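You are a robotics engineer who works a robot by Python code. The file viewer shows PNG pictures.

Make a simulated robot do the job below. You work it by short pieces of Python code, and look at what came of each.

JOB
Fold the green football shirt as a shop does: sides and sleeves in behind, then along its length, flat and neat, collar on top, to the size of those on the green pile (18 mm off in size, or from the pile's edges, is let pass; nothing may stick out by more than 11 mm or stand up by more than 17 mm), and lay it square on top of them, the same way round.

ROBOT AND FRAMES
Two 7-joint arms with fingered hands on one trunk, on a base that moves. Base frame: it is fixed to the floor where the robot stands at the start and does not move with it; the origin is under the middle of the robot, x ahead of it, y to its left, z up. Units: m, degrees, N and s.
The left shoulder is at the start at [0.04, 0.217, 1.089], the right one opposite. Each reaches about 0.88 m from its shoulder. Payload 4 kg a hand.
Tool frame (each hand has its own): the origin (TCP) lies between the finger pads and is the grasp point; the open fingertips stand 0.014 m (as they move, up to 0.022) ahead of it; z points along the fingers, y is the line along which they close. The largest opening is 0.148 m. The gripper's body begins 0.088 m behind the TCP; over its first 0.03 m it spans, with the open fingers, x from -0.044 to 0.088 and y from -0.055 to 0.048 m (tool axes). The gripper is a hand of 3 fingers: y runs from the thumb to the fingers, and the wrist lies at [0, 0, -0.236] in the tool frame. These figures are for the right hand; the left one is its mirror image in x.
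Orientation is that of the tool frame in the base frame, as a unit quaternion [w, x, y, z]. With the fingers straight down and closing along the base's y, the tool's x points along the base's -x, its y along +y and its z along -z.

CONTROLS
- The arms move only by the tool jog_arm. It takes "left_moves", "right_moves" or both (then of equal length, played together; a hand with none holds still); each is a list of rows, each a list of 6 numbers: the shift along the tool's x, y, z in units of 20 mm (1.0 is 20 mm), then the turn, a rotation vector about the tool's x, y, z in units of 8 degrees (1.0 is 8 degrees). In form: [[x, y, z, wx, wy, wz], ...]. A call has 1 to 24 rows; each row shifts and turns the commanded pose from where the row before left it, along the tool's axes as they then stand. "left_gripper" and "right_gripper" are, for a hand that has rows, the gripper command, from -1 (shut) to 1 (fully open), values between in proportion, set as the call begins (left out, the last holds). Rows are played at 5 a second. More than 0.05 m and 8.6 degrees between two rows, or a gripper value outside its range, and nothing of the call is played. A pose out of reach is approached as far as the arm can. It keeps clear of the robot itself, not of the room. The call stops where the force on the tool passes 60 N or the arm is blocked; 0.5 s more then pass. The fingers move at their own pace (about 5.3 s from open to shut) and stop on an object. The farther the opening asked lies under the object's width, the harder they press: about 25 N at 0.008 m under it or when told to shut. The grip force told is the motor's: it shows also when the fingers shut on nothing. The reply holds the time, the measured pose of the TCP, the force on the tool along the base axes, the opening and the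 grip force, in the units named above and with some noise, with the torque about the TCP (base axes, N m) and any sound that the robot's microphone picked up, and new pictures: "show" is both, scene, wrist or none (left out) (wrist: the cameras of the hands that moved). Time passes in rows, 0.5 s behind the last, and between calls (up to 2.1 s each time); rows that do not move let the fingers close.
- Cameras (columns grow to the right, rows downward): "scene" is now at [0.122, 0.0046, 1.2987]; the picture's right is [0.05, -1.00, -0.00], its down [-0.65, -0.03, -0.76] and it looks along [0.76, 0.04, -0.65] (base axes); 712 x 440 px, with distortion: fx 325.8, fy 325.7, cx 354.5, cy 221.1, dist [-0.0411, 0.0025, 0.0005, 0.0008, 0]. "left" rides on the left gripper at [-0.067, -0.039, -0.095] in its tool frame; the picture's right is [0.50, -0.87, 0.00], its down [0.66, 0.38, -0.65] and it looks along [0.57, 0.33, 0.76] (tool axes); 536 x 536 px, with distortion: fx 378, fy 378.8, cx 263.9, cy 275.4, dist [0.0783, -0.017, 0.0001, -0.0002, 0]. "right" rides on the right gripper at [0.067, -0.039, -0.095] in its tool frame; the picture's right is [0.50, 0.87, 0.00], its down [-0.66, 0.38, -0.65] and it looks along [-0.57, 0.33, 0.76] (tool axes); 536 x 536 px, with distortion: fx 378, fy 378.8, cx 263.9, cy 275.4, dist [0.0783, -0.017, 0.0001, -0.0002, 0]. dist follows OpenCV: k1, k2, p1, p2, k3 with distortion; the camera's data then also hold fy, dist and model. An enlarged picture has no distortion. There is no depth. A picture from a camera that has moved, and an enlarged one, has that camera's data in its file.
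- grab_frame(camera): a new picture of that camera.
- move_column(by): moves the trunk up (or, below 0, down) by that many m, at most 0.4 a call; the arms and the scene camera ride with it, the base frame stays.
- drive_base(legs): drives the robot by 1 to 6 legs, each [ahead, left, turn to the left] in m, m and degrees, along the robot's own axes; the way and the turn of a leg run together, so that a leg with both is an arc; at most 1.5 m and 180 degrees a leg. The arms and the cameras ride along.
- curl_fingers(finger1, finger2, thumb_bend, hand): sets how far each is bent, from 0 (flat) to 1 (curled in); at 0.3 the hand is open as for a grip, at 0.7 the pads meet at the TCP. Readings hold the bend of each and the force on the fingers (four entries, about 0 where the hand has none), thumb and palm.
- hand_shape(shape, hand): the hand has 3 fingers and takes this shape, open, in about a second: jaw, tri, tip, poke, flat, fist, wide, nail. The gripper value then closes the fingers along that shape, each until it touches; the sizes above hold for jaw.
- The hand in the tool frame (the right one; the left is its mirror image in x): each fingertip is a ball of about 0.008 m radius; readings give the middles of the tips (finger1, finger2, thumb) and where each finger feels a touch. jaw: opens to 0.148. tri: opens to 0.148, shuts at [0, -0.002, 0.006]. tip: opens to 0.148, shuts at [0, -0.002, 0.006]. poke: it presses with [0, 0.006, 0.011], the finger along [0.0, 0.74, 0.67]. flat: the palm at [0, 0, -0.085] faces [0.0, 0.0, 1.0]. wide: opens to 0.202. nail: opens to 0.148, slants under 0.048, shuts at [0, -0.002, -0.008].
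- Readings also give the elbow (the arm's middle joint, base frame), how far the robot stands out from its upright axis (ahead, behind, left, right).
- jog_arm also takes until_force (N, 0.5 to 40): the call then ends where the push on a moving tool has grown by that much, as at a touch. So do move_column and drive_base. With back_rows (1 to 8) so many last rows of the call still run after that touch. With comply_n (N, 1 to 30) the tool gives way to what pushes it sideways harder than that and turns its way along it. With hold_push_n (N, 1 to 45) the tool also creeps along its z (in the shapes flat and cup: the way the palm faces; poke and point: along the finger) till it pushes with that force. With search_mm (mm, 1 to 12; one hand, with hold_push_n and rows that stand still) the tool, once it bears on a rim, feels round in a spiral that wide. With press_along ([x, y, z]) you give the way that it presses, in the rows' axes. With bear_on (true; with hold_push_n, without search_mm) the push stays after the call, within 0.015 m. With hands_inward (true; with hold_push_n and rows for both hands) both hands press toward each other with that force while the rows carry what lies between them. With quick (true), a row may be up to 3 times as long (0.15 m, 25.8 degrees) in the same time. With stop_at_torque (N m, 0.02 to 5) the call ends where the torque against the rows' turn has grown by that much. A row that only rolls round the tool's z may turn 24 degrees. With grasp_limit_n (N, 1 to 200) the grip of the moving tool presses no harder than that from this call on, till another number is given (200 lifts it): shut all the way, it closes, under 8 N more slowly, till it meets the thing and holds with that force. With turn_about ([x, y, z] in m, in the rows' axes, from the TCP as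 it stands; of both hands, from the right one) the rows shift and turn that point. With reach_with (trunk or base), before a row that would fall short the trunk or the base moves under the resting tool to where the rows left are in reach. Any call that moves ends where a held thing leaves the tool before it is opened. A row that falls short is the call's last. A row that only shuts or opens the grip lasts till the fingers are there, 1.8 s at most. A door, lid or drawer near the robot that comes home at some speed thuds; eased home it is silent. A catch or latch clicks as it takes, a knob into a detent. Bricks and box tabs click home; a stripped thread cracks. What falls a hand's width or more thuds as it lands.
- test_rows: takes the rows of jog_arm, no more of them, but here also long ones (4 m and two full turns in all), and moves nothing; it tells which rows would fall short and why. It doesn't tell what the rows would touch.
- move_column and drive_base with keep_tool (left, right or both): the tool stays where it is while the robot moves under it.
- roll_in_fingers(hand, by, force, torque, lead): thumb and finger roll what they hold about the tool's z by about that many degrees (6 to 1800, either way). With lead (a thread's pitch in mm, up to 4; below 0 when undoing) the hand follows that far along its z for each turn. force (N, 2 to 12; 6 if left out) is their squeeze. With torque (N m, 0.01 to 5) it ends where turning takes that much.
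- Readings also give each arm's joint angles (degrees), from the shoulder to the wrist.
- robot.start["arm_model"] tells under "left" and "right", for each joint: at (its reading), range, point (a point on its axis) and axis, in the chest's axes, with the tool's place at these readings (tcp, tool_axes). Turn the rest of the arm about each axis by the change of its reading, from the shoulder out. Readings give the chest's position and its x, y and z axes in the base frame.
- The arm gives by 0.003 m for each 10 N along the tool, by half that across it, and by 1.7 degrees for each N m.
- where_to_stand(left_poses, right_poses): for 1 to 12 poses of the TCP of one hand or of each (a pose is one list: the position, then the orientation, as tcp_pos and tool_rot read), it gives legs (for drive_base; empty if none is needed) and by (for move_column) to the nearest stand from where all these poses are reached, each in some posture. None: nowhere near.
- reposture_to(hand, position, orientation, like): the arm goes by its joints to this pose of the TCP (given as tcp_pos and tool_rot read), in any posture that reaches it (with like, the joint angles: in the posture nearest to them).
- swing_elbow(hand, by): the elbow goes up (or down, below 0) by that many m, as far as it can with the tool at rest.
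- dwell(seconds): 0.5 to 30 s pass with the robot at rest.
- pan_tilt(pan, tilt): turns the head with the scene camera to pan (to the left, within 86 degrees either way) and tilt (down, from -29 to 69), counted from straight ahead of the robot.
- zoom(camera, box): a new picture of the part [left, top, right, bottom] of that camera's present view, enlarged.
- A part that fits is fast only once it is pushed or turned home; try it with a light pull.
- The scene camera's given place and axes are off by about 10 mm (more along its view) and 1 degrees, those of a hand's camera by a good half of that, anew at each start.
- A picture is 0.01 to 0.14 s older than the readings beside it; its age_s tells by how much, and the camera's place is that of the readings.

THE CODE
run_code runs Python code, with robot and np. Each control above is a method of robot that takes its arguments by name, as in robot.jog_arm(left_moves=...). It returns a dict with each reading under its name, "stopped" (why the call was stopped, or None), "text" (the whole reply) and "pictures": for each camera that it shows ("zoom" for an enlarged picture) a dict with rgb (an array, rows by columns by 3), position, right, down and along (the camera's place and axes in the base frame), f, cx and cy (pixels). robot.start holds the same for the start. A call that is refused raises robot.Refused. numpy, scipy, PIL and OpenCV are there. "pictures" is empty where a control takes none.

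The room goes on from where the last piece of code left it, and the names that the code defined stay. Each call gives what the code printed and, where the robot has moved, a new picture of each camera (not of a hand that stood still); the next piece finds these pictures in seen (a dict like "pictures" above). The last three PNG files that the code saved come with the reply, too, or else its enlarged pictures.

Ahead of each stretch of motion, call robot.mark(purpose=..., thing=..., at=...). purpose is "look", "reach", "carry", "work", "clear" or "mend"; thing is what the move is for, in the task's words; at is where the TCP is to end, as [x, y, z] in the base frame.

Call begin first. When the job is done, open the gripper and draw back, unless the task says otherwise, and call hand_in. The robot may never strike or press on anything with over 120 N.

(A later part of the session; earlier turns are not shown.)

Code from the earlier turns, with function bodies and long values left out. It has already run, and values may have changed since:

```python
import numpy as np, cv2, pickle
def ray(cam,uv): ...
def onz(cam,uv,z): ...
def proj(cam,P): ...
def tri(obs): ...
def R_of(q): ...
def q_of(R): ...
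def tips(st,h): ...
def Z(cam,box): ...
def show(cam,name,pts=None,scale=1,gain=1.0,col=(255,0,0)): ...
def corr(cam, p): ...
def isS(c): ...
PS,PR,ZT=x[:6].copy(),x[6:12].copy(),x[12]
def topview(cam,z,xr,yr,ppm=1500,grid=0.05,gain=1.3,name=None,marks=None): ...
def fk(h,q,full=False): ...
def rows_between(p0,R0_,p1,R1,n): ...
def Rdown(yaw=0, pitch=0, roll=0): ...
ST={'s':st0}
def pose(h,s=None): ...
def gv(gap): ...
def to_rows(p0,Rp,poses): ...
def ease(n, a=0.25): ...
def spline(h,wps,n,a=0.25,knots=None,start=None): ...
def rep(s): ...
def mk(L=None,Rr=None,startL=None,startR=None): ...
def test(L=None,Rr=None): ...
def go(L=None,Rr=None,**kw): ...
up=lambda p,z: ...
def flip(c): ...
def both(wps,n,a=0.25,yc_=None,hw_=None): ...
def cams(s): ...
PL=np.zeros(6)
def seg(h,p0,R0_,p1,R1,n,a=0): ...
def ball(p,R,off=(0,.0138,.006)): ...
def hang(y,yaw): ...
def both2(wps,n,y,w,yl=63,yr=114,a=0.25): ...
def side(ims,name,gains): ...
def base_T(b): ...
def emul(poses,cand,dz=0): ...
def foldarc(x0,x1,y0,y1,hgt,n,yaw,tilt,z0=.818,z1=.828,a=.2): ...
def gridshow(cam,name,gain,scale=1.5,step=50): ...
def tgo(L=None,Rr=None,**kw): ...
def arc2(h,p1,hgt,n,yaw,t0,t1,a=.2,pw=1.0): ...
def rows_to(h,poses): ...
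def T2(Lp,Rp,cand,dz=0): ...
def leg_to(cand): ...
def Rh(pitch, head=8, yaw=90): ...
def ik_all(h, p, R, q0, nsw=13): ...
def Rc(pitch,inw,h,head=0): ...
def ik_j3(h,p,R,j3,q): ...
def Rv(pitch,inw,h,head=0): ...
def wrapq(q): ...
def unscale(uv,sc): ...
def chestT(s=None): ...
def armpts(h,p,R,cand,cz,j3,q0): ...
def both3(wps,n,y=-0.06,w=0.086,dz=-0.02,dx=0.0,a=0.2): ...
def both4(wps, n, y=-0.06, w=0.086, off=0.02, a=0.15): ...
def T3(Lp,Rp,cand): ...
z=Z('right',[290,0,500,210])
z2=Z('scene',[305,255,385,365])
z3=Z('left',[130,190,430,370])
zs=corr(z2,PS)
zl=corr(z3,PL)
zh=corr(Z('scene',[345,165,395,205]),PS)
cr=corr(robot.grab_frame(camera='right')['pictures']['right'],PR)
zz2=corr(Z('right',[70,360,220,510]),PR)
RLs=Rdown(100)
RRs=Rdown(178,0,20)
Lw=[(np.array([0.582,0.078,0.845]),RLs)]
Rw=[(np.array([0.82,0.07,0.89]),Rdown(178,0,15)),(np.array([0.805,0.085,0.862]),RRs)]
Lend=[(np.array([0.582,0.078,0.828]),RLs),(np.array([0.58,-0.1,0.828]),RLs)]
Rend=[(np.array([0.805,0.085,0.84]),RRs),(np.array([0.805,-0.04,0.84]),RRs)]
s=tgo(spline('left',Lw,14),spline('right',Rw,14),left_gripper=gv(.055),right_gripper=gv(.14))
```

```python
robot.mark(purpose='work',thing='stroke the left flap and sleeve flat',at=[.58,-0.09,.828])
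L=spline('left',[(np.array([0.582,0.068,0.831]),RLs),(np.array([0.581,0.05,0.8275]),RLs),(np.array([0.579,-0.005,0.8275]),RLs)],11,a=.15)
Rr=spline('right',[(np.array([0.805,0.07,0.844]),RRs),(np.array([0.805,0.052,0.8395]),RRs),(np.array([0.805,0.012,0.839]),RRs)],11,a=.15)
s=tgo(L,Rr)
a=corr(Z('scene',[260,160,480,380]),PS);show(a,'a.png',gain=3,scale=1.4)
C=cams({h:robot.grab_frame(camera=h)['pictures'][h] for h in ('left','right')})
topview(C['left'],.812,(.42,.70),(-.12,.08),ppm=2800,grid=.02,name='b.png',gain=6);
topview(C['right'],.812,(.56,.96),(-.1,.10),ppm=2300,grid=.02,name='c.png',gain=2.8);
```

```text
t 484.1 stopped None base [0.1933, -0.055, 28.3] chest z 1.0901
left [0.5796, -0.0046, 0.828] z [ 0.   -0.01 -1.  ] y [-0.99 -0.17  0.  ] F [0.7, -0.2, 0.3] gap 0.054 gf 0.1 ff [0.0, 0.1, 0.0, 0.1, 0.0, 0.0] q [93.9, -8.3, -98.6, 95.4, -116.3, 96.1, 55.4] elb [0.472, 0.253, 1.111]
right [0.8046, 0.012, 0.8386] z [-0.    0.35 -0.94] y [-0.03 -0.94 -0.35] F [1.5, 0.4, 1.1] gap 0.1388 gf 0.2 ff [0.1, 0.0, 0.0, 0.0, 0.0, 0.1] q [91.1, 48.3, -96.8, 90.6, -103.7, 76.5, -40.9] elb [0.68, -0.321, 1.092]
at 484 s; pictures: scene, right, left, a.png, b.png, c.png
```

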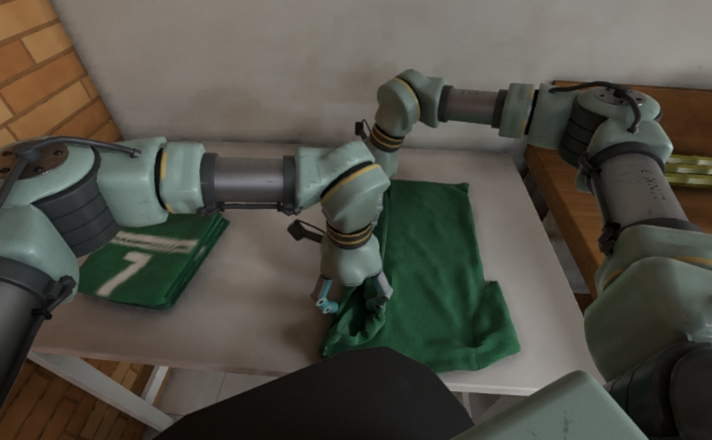

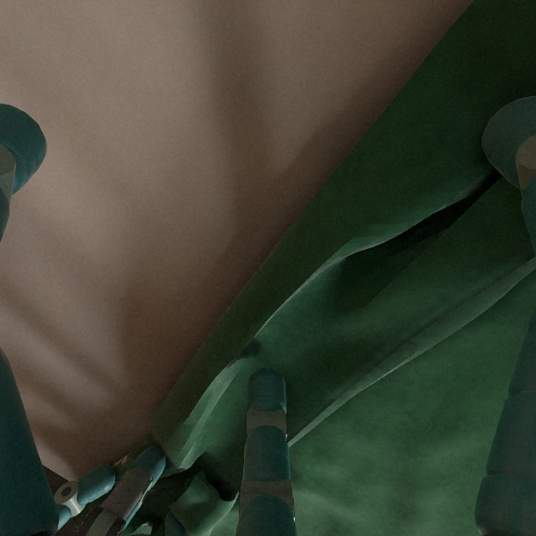

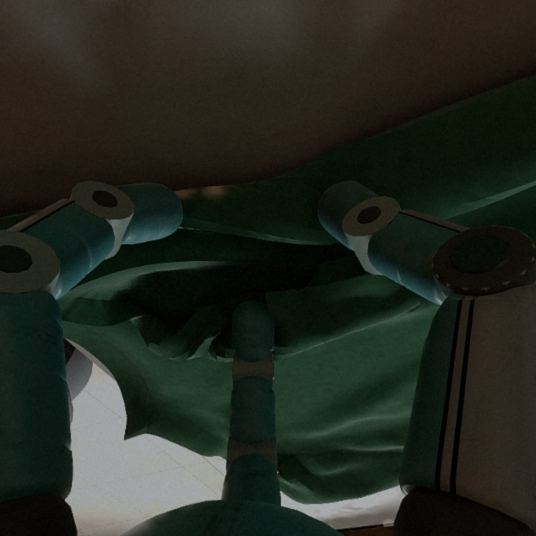

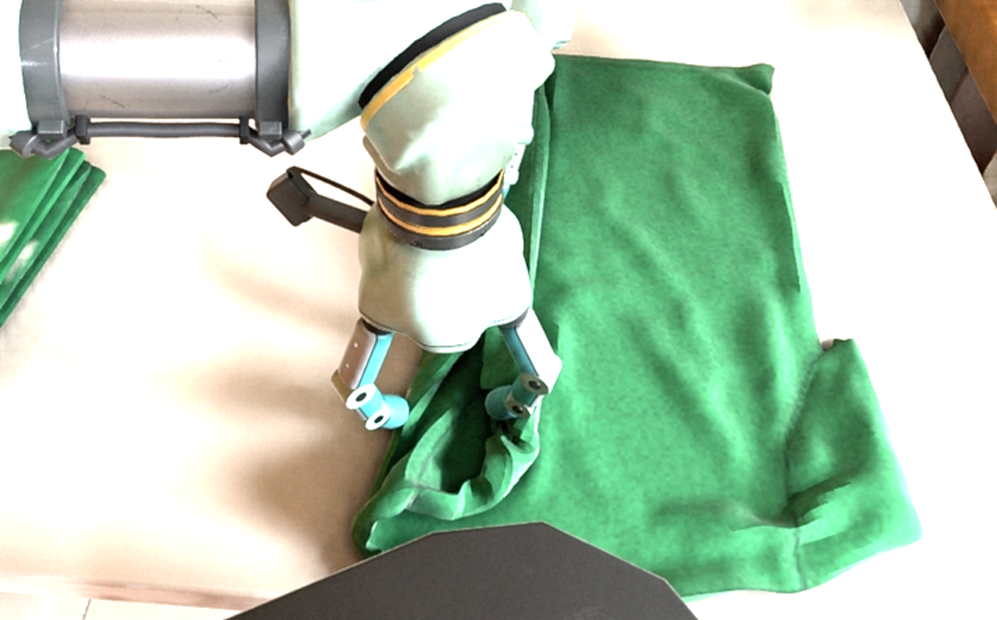

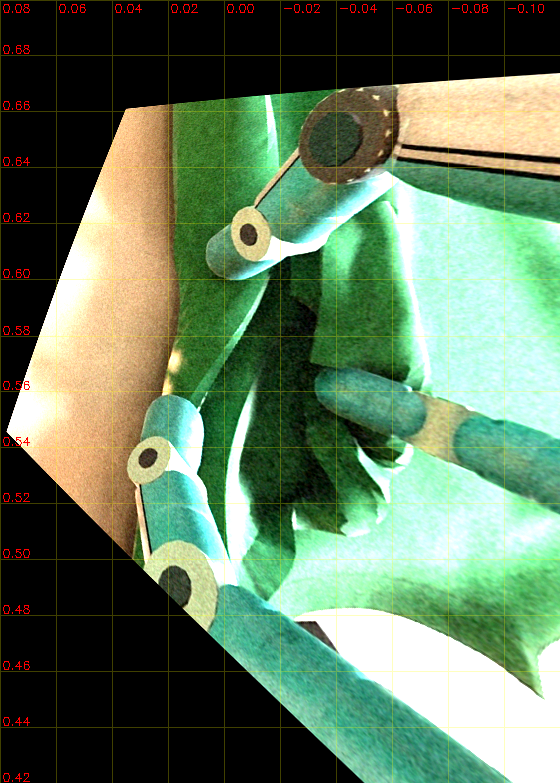

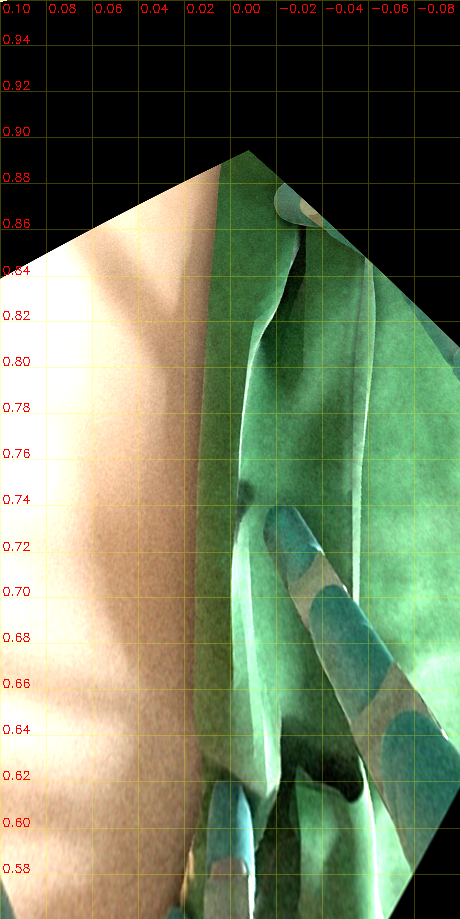

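```python
show(C['left'],'a.png',gain=6.5,scale=1.7)
z2=corr(Z('scene',[315,265,415,365]),PS);show(z2,'b.png',gain=3.2,scale=1.7)
show(C['right'],'c.png',gain=3,scale=1.6)
```

```text
at 484 s; pictures: a.png, b.png, c.png
```

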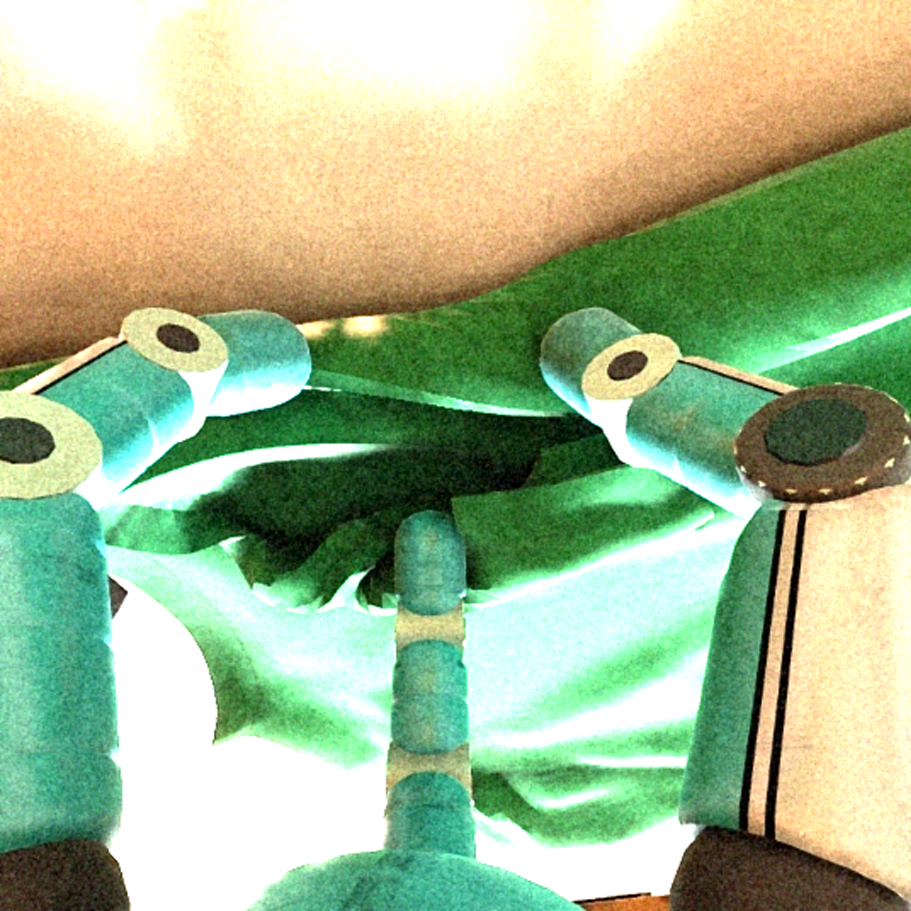

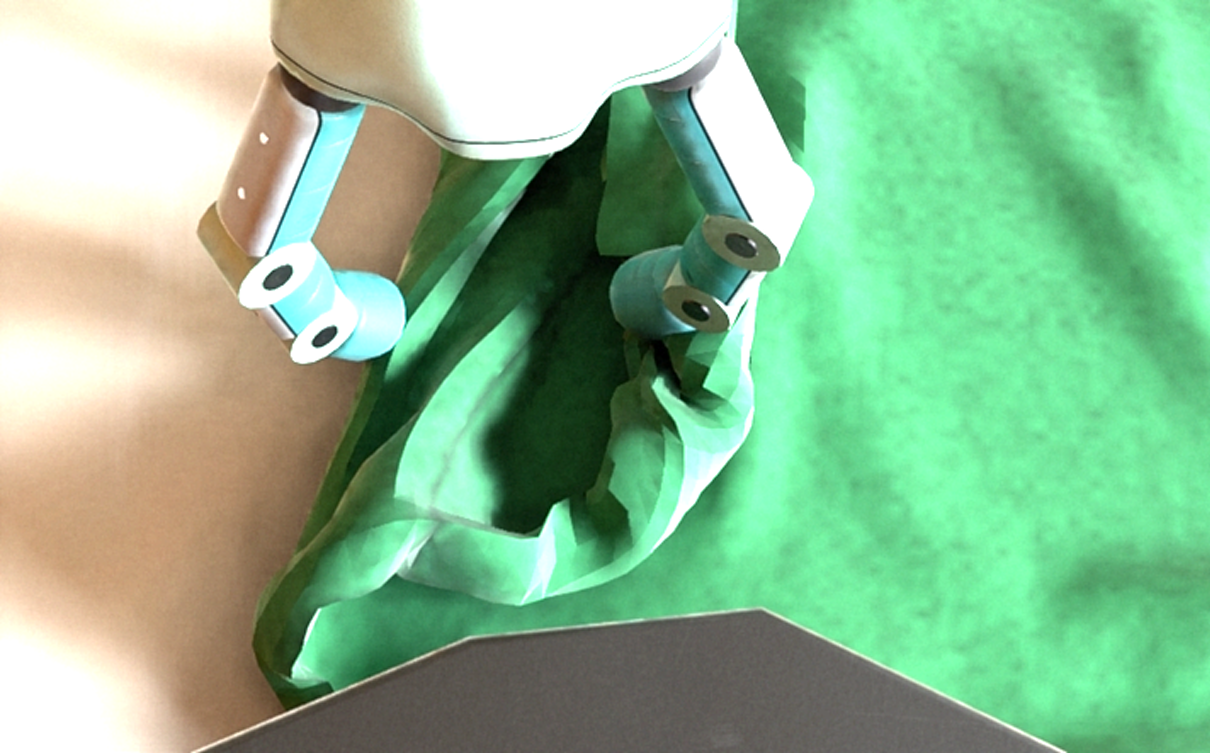

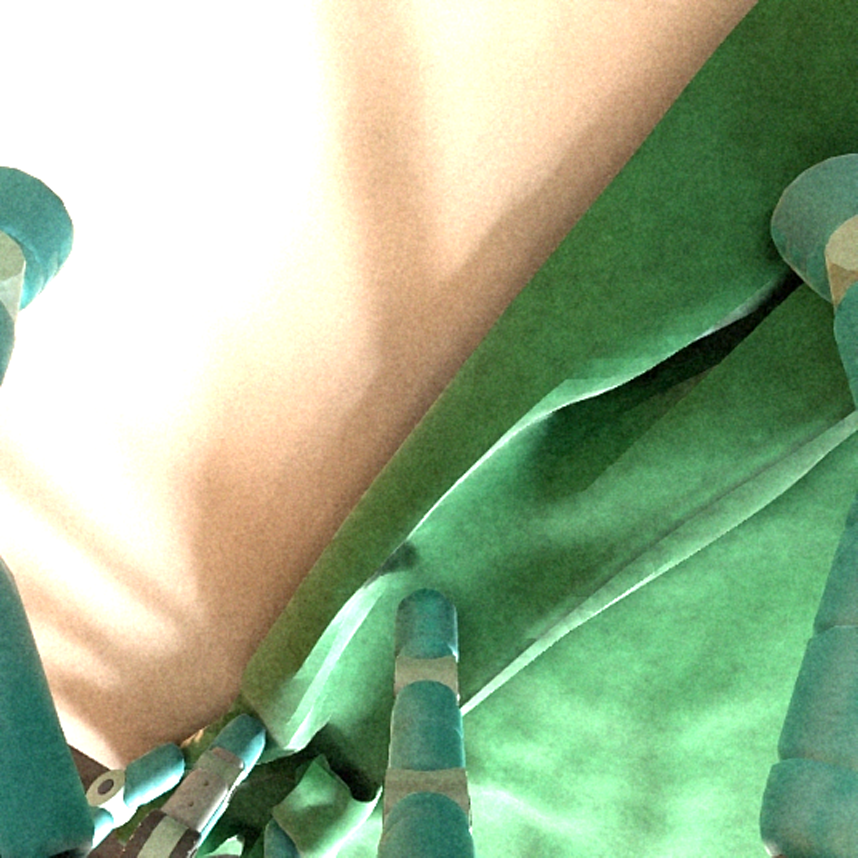

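```python
sl=ST['s'];ftL=np.array(sl['left_fingertips']);ftR=np.array(sl['right_fingertips'])
def at_tip(tip,R,ft): return (np.array(tip,float)-R@ft,R)
RL2=Rdown(100,0,15)
L=spline('left',[at_tip([0.566,-0.046,0.8215],RL2,ftL[1]),at_tip([0.562,-0.10,0.821],RL2,ftL[1])],12,a=.15)
Rr=spline('right',[(np.array([0.805,0.008,0.856]),RRs),(np.array([0.805,-0.012,0.854]),RRs),(np.array([0.805,-0.013,0.839]),RRs)],12,a=.15)
s=tgo(L,Rr)
C=cams({h:robot.grab_frame(camera=h)['pictures'][h] for h in ('left','right')})
show(C['left'],'a.png',gain=6.5,scale=1.5)
z2=corr(Z('scene',[315,265,445,375]),PS);show(z2,'b.png',gain=3.2,scale=1.5)
show(C['right'],'c.png',gain=3,scale=1.4)
```

```text
NOT MOVED: left hand would fall short: row 10, 11, 12 (row 10: joint 2 at its end (1 is at the shoulder); short by 0.008 m and 0.0 degrees; no clear posture reaches the last pose from here; it does with the base -0.071 m ahead and -0.071 to the left; it does with the tool turned by [-9.0, -12.0, -3.0] degrees about the base axes; with reach_with the robot looks for a place from which the rows are in reach)
left fingertips at the last pose, as now bent (base frame): [[0.552, -0.044, 0.837], [0.563, -0.102, 0.821], [0.611, -0.064, 0.831]]
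right fingertips at the last pose, as now bent (base frame): [[0.872, -0.05, 0.82], [0.736, -0.046, 0.821], [0.808, 0.062, 0.86]]
Traceback (most recent call last):
  File "code184", line 6, in <module>
    s=tgo(L,Rr)
  File "code65", line 5, in tgo
    print('NOT MOVED:',t);raise RuntimeError('out of reach')
                          ^^^^^^^^^^^^^^^^^^^^^^^^^^^^^^^^^^
RuntimeError: out of reach
at 484 s; pictures: scene
```

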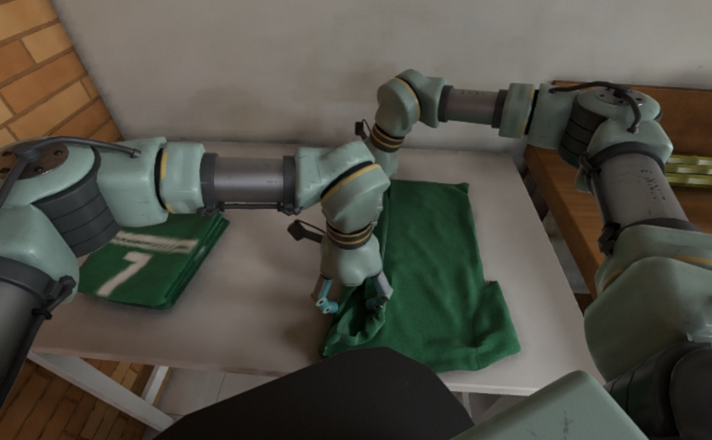

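```python
L=spline('left',[at_tip([0.567,-0.046,0.8215],Rdown(100,0,14),ftL[1]),at_tip([0.566,-0.075,0.8212],Rdown(100,0,13),ftL[1]),at_tip([0.565,-0.10,0.821],Rdown(100,0,8),ftL[1])],12,a=.15)
s=tgo(L,Rr)
C=cams({h:robot.grab_frame(camera=h)['pictures'][h] for h in ('left','right')})
show(C['left'],'a.png',gain=6.5,scale=1.5)
z2=corr(Z('scene',[315,265,445,375]),PS);show(z2,'b.png',gain=3.2,scale=1.5)
show(C['right'],'c.png',gain=3,scale=1.4)
```

```text
t 487.3 stopped None base [0.1933, -0.055, 28.3] chest z 1.0895
left [0.5778, -0.0706, 0.8312] z [ 0.    0.14 -0.99] y [-0.98 -0.17 -0.03] F [-0.2, 0.0, 0.4] gap 0.054 gf 0.2 ff [0.0, 0.0, 0.0, 0.1, 0.0, 0.1] q [95.4, -23.4, -99.2, 84.2, -119.4, 105.5, 55.2] elb [0.485, 0.158, 1.116]
right [0.8056, -0.0129, 0.839] z [-0.    0.34 -0.94] y [-0.03 -0.94 -0.34] F [1.2, 0.3, 1.6] gap 0.1388 gf 0.0 ff [0.0, 0.0, 0.0, 0.1, 0.0, 0.1] q [91.5, 51.4, -97.1, 92.2, -103.6, 77.4, -42.8] elb [0.675, -0.34, 1.093]
at 487 s; pictures: scene, right, left, a.png, b.png, c.png
```

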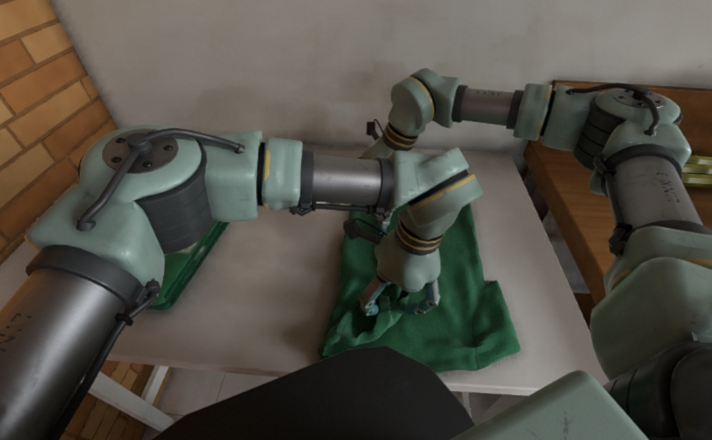

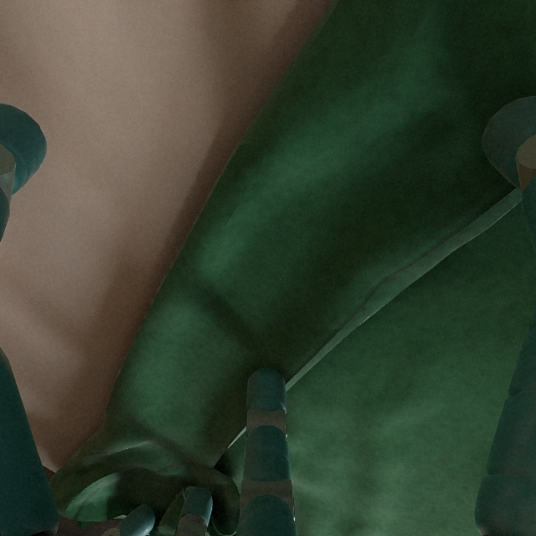

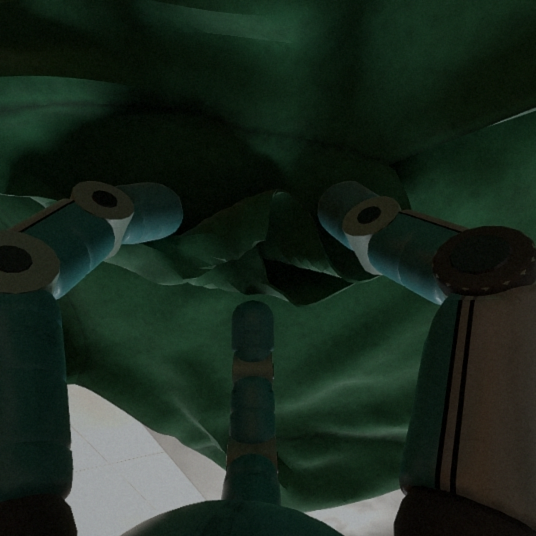

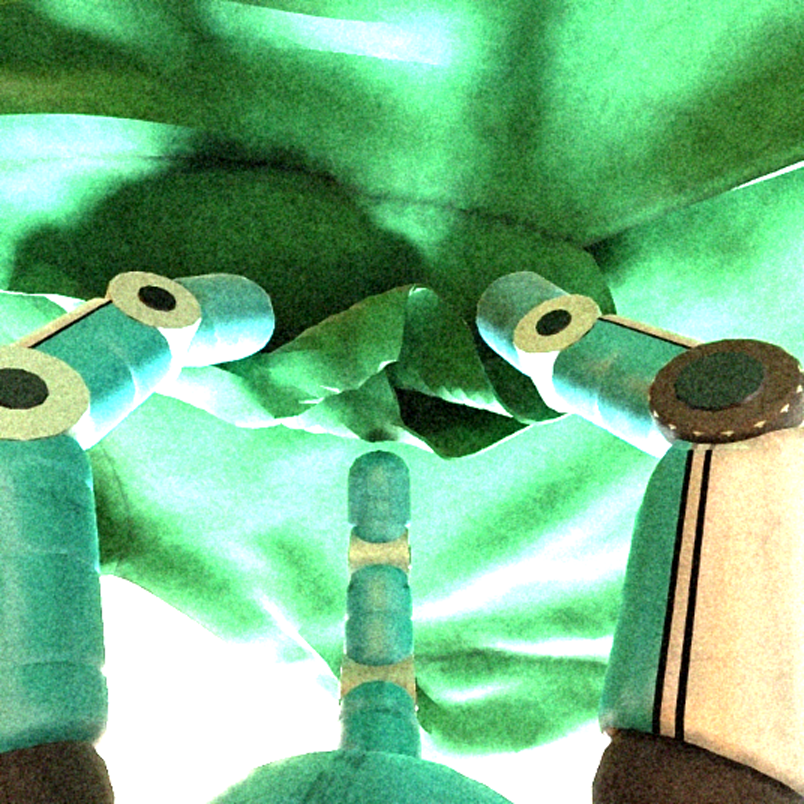

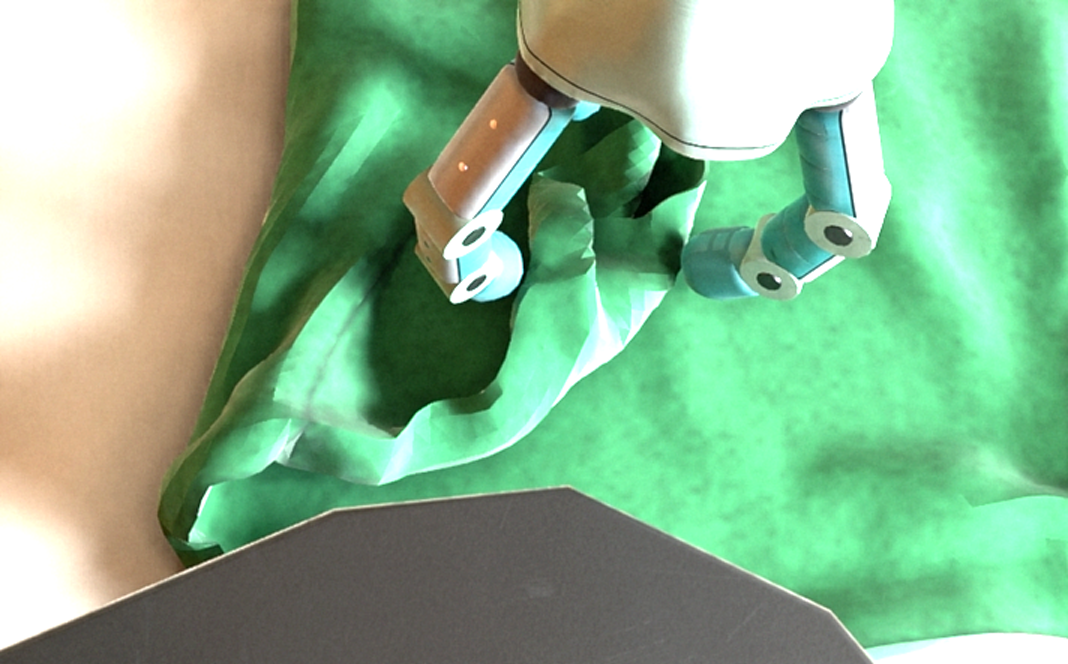

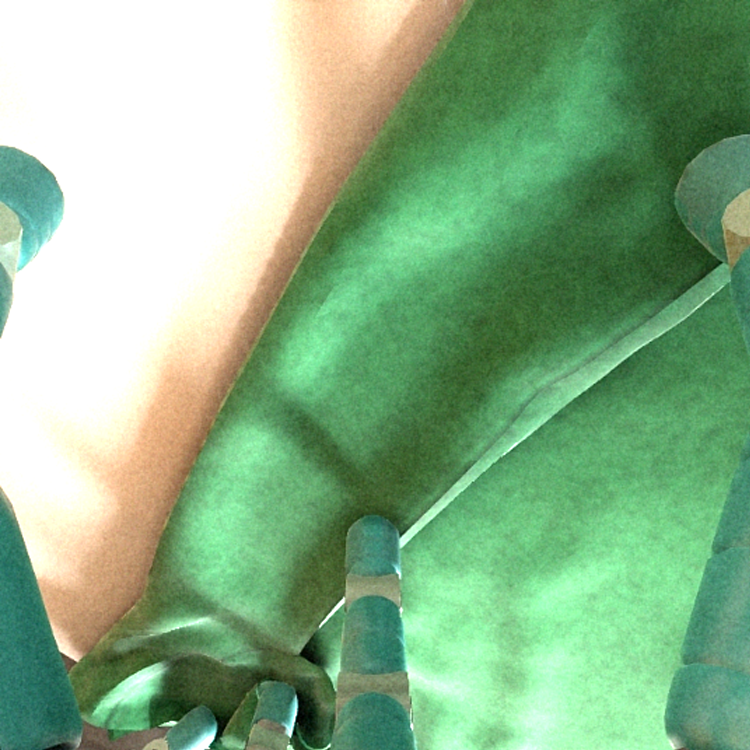

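```python
a=corr(Z('scene',[260,160,480,380]),PS)
topview(a,0.808,(0.42,0.96),(-0.28,0.10),ppm=1800,gain=3,name='a.png',grid=.02);
topview(C['right'],.81,(.50,.96),(-.1,.08),ppm=2100,grid=.02,name='b.png',gain=2.8);
zl=corr(Z('left',[60,130,420,330]),PL);show(zl,'c.png',gain=5,scale=1.9)
print(tri([(z2,unscale((535,175),1.5)),(C['left'],unscale((413,288),1.5))]))
print(tri([(z2,unscale((706,162),1.5)),(C['left'],unscale((447,458),1.5))]))
print(tips(ST['s'],'left').round(3))
```

```text
(array([ 0.5885, -0.0523,  0.8222]), [array([-1.7,  0.6]), array([1.5, 1.8])])
(array([ 0.5866, -0.0949,  0.8322]), [array([-10.8,   8.8]), array([12.1, 11.2])])
[[ 0.555 -0.043  0.829]
 [ 0.565 -0.101  0.82 ]
 [ 0.614 -0.064  0.826]]
at 487 s; pictures: a.png, b.png, c.png
```

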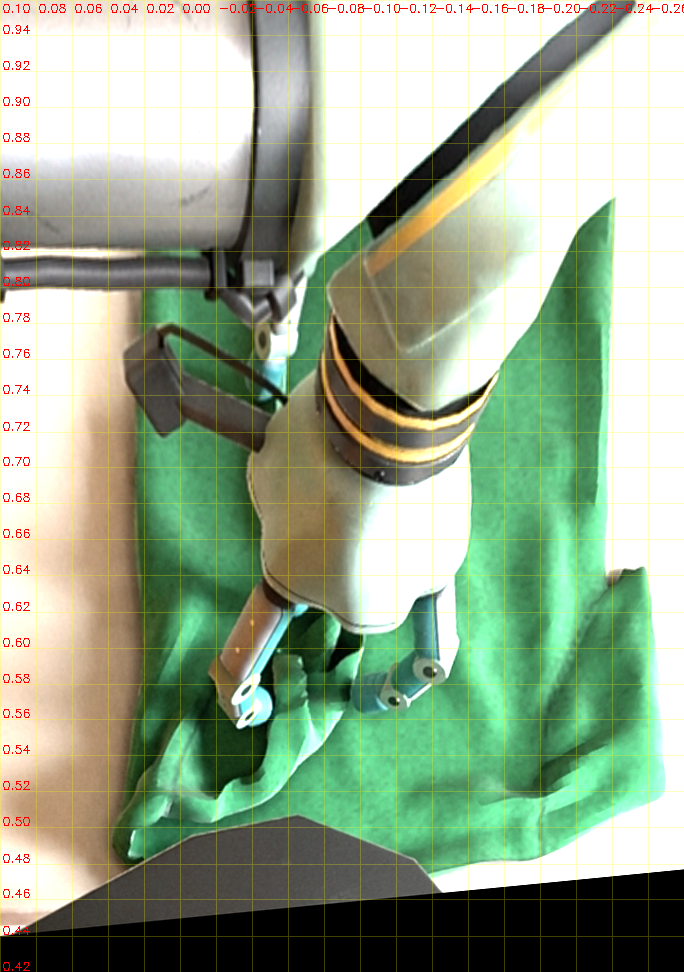

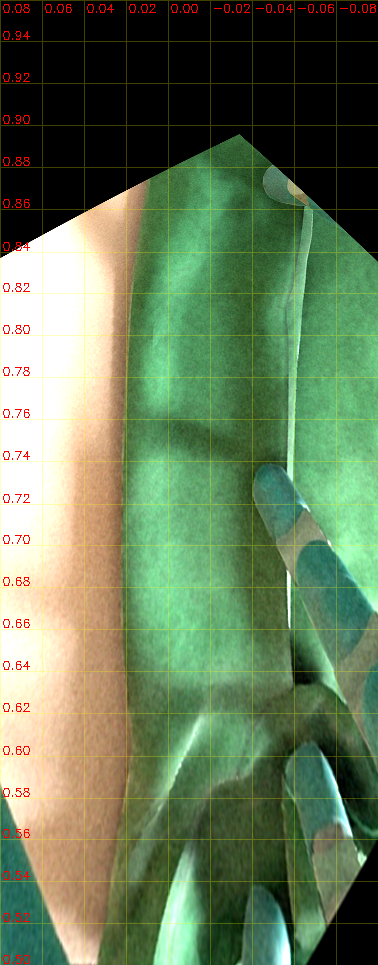

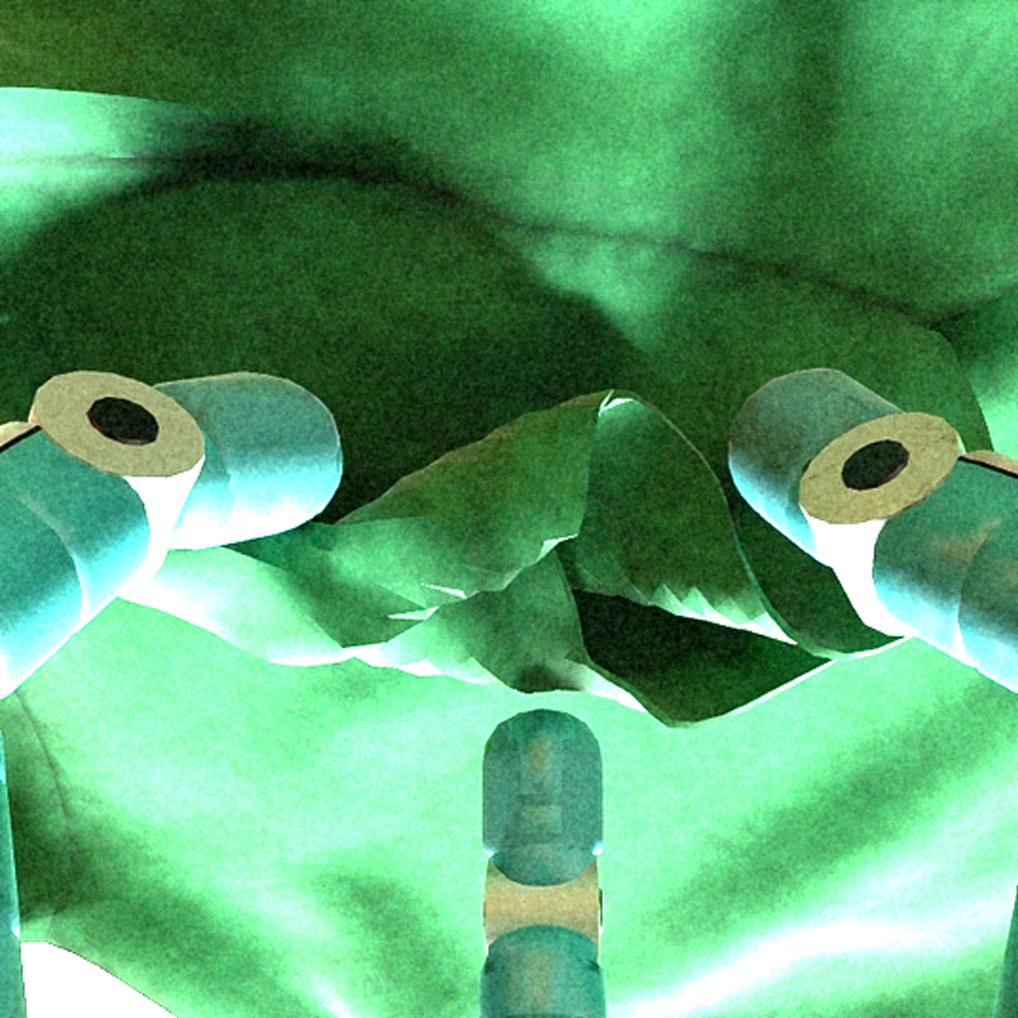

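```python
RL3=Rdown(100,0,-12)
L=spline('left',[at_tip([0.568,-0.036,0.842],Rdown(100,0,0),ftL[0]),at_tip([0.592,-0.024,0.832],Rdown(100,0,-9),ftL[0]),at_tip([0.592,-0.03,0.8195],RL3,ftL[0]),at_tip([0.57,-0.075,0.819],RL3,ftL[0]),at_tip([0.54,-0.122,0.819],RL3,ftL[0])],20,a=.12)
Rr=spline('right',[(np.array([0.805,-0.011,0.8355]),RRs),(np.array([0.805,0.018,0.8355]),Rdown(182,0,20))],20,a=.12)
s=tgo(L,Rr)
C=cams({h:robot.grab_frame(camera=h)['pictures'][h] for h in ('left','right')})
show(C['left'],'a.png',gain=6,scale=1.4)
z2=corr(Z('scene',[315,255,465,375]),PS);show(z2,'b.png',gain=3.2,scale=1.5)
topview(C['right'],.81,(.50,.92),(-.1,.08),ppm=2100,grid=.02,name='c.png',gain=2.8);
```

```text
t 491.8 stopped None base [0.1933, -0.055, 28.3] chest z 1.0871
left [0.5634, -0.1466, 0.8304] z [-0.01 -0.21 -0.98] y [-0.98 -0.17  0.04] F [1.7, -0.5, 0.2] gap 0.054 gf 0.1 ff [0.0, 0.1, 0.0, 0.0, 0.1, 0.0] q [85.1, -21.0, -90.3, 88.2, -121.3, 95.1, 62.0] elb [0.485, 0.172, 1.059]
right [0.8052, 0.0179, 0.8357] z [ 0.    0.34 -0.94] y [ 0.04 -0.94 -0.34] F [1.7, -0.3, 0.8] gap 0.1388 gf 0.1 ff [0.0, 0.1, 0.1, 0.0, 0.1, 0.1] q [91.1, 47.3, -96.8, 90.1, -104.1, 76.6, -44.4] elb [0.682, -0.315, 1.09]
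at 492 s; pictures: scene, right, left, a.png, b.png, c.png
```

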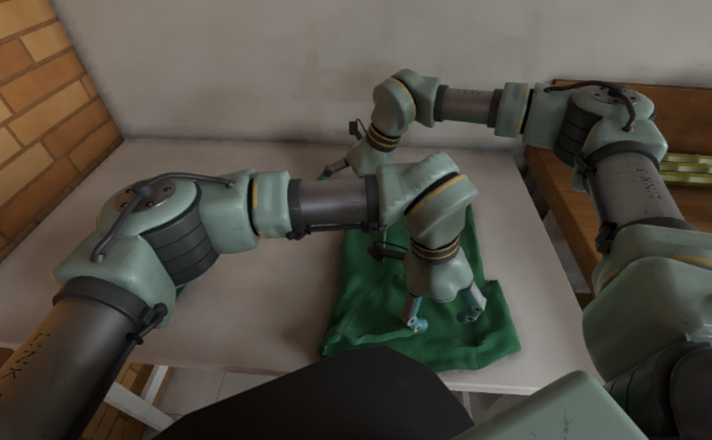

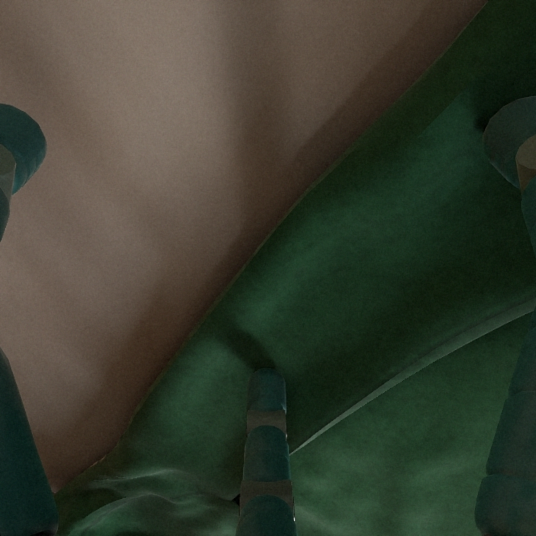

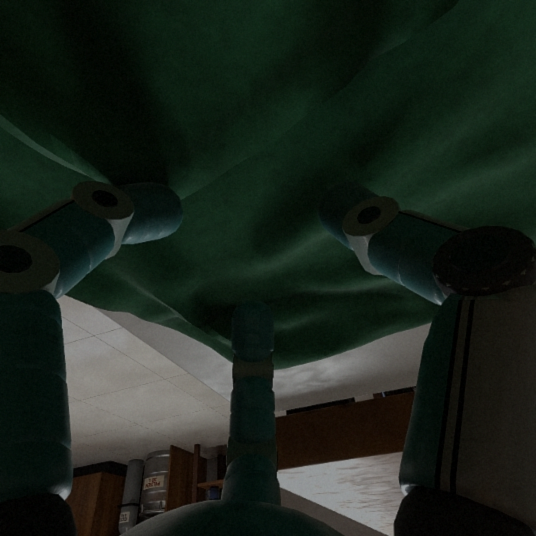

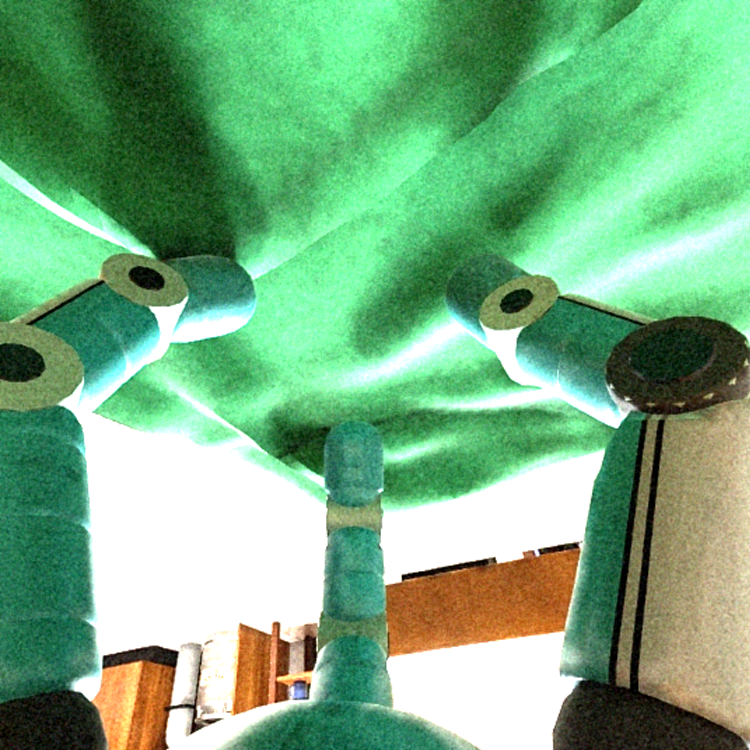

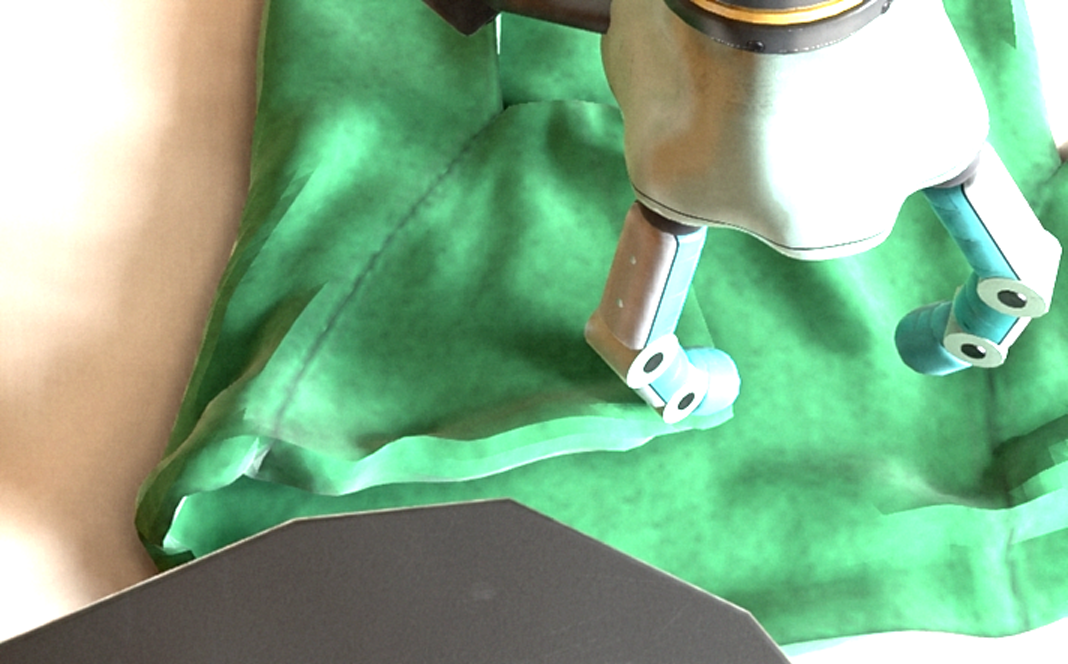

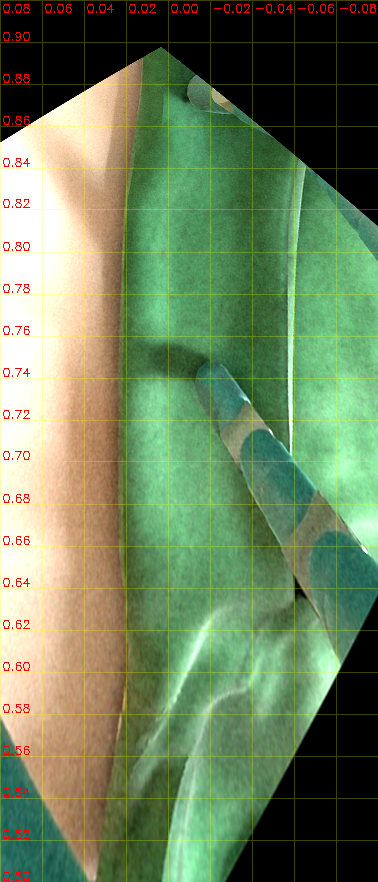

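```python
r=robot.grab_frame(camera='scene');print(r['text'][:300])
rep(ST['s'])
for h in ('left','right'): print(h,tips(ST['s'],h).round(4))
a=corr(Z('scene',[280,170,540,390]),PS)
topview(a,0.808,(0.42,0.96),(-0.30,0.10),ppm=1800,gain=3,name='a.png',grid=.02);
cr=corr(robot.grab_frame(camera='right')['pictures']['right'],PR);show(cr,'b.png',gain=3,scale=1.6)
```

```text
taken
t 491.8 stopped None base [0.1933, -0.055, 28.3] chest z 1.0871
left [0.5634, -0.1466, 0.8304] z [-0.01 -0.21 -0.98] y [-0.98 -0.17  0.04] F [1.7, -0.5, 0.2] gap 0.054 gf 0.1 ff [0.0, 0.1, 0.0, 0.0, 0.1, 0.0] q [85.1, -21.0, -90.3, 88.2, -121.3, 95.1, 62.0] elb [0.485, 0.172, 1.059]
right [0.8052, 0.0179, 0.8357] z [ 0.    0.34 -0.94] y [ 0.04 -0.94 -0.34] F [1.7, -0.3, 0.8] gap 0.1388 gf 0.1 ff [0.0, 0.1, 0.1, 0.0, 0.1, 0.1] q [91.1, 47.3, -96.8, 90.1, -104.1, 76.6, -44.4] elb [0.682, -0.315, 1.09]
left [[ 0.5406 -0.1214  0.8191]
 [ 0.551  -0.1788  0.831 ]
 [ 0.5995 -0.1425  0.8228]]
right [[ 0.875  -0.015   0.8178]
 [ 0.7396 -0.0193  0.816 ]
 [ 0.8023  0.0932  0.8568]]
at 492 s; pictures: a.png, b.png
```

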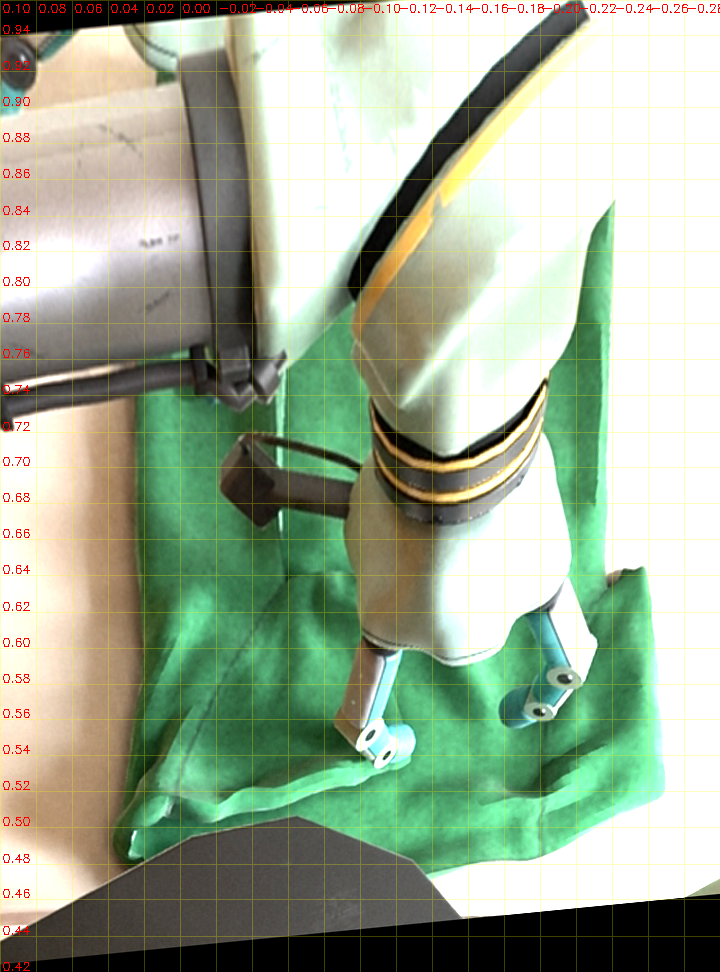

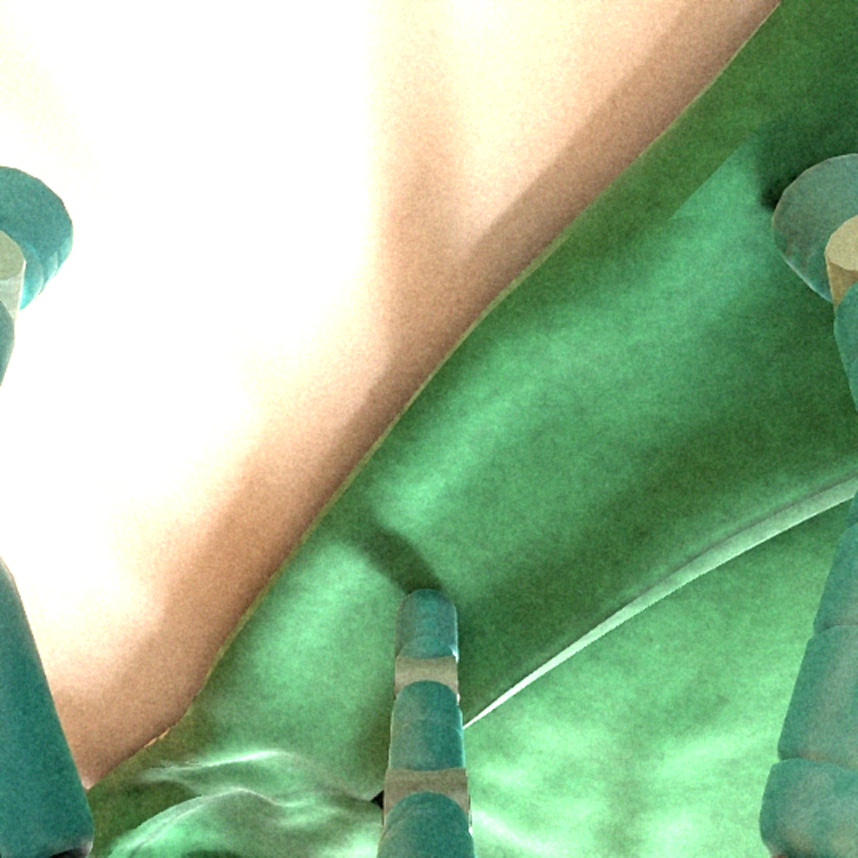

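```python
WL=(np.array([0.64,0.02,0.895]),Rdown(62));WR=(np.array([0.70,-0.24,0.895]),Rdown(122))
L=spline('left',[(np.array([0.563,-0.15,0.86]),Rdown(98,0,-10)),(np.array([0.585,-0.08,0.892]),Rdown(85,0,-4)),WL],18)
Rr=spline('right',[(np.array([0.805,0.036,0.845]),Rdown(182,0,20)),(np.array([0.805,0.02,0.89]),Rdown(175,0,16)),(np.array([0.785,-0.12,0.90]),Rdown(150,0,8)),WR],18)
test(L,Rr)
for cand in ((0.19,-0.085,-28),(0.19,-0.07,-29),(0.19,-0.06,-30)):
    Lp=[WL,(np.array([0.8,-0.13,0.89]),Rdown(25)),(np.array([0.872,-0.222,0.812]),Rdown(0)),(np.array([0.875,-0.18,0.848]),Rdown(0,0,-25)),(np.array([0.877,-0.13,0.826]),Rdown(0,0,-50)),(np.array([0.80,-0.23,0.84]),Rdown(0,0,-20)),(np.array([0.80,-0.12,0.84]),Rdown(0,0,-20))]
    Rp=[WR,(np.array([0.6,-0.26,0.89]),Rdown(80)),(np.array([0.56,-0.252,0.812]),Rdown(68)),(np.array([0.56,-0.2,0.855]),Rdown(68,0,-10)),(np.array([0.56,-0.14,0.83]),Rdown(68,0,-15)),(np.array([0.58,-0.09,0.83]),Rdown(80,0,-14)),(np.array([0.56,0.0,0.83]),Rdown(80,0,12))]
    print(cand,T3(Lp,Rp,cand))
```

```text
every row is in reach
left fingertips at the last pose, as now bent (base frame): [[0.638, 0.056, 0.89], [0.609, 0.002, 0.89], [0.671, 0.003, 0.89]]
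right fingertips at the last pose, as now bent (base frame): [[0.703, -0.318, 0.889], [0.631, -0.203, 0.889], [0.766, -0.199, 0.889]]
(0.19, -0.085, -28) every row is in reach | 
(0.19, -0.07, -29) every row is in reach | 
(0.19, -0.06, -30) every row is in reach |
at 492 s; pictures: scene
```

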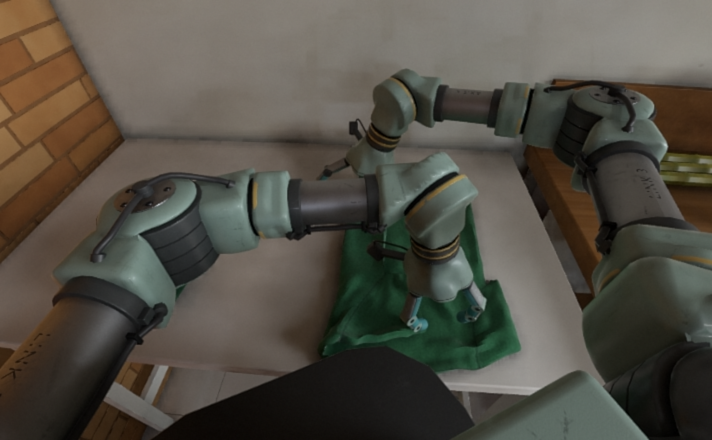

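```python
robot.mark(purpose='reach',thing='right sleeve and right side of the shirt',at=[0.56,-0.25,0.817])
s=tgo(L,Rr)
if not s['stopped']:
    cand=(0.187,-0.07,-29)
    s=rep(robot.drive_base(legs=[leg_to(cand)],keep_tool='both'))
    s=rep(robot.pan_tilt(pan=26,tilt=45))
```

```text
t 495.9 stopped None base [0.1933, -0.055, 28.3] chest z 1.0887
left [0.6393, 0.0199, 0.8956] z [ 0.  0. -1.] y [-0.88  0.47 -0.  ] F [0.6, -0.7, 0.0] gap 0.054 gf 0.2 ff [0.0, 0.1, 0.0, 0.0, 0.0, 0.0] q [101.2, -9.1, -96.0, 80.4, -109.5, 101.4, 0.3] elb [0.469, 0.245, 1.155]
right [0.6998, -0.2399, 0.8953] z [ 0. -0. -1.] y [-0.85 -0.53 -0.  ] F [1.0, 0.2, 0.2] gap 0.1388 gf 0.1 ff [0.0, 0.0, 0.0, 0.0, 0.0, 0.0] q [112.2, 79.3, -106.2, 122.6, -121.3, 113.1, 2.1] elb [0.576, -0.492, 1.118]
t 504.3 stopped None base [0.1821, -0.0656, -28.7] chest z 1.0887
left [0.6396, 0.0204, 0.8952] z [ 0.  0. -1.] y [-0.88  0.47  0.  ] F [0.0, -1.3, 0.5] gap 0.054 gf 0.2 ff [0.0, 0.0, 0.0, 0.0, 0.0, 0.0] q [106.2, 65.8, -100.0, 132.1, -116.9, 108.4, 31.7] elb [0.626, 0.3, 1.134]
right [0.6996, -0.2398, 0.8951] z [-0. -0. -1.] y [-0.85 -0.53  0.  ] F [0.0, -0.3, 0.3] gap 0.1388 gf 0.1 ff [0.0, 0.1, 0.0, 0.1, 0.0, 0.1] q [101.1, -6.8, -101.2, 61.5, -106.1, 101.8, -25.9] elb [0.457, -0.385, 1.153]
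t 505.9 stopped None base [0.1821, -0.0656, -28.7] chest z 1.0887
left [0.6395, 0.0204, 0.8953] z [ 0.  0. -1.] y [-0.88  0.47  0.  ] F [0.1, -1.4, 0.4] gap 0.054 gf 0.1 ff [0.0, 0.0, 0.0, 0.0, 0.0, 0.0] q [106.2, 65.8, -100.0, 132.1, -116.9, 108.4, 31.7] elb [0.626, 0.3, 1.134]
right [0.6995, -0.2396, 0.8951] z [-0. -0. -1.] y [-0.85 -0.53  0.  ] F [0.1, -0.3, 0.6] gap 0.1388 gf 0.1 ff [0.0, 0.0, 0.1, 0.0, 0.1, 0.0] q [101.1, -6.8, -101.2, 61.5, -106.1, 101.8, -25.9] elb [0.457, -0.385, 1.153]
at 506 s; pictures: scene, right, left
```

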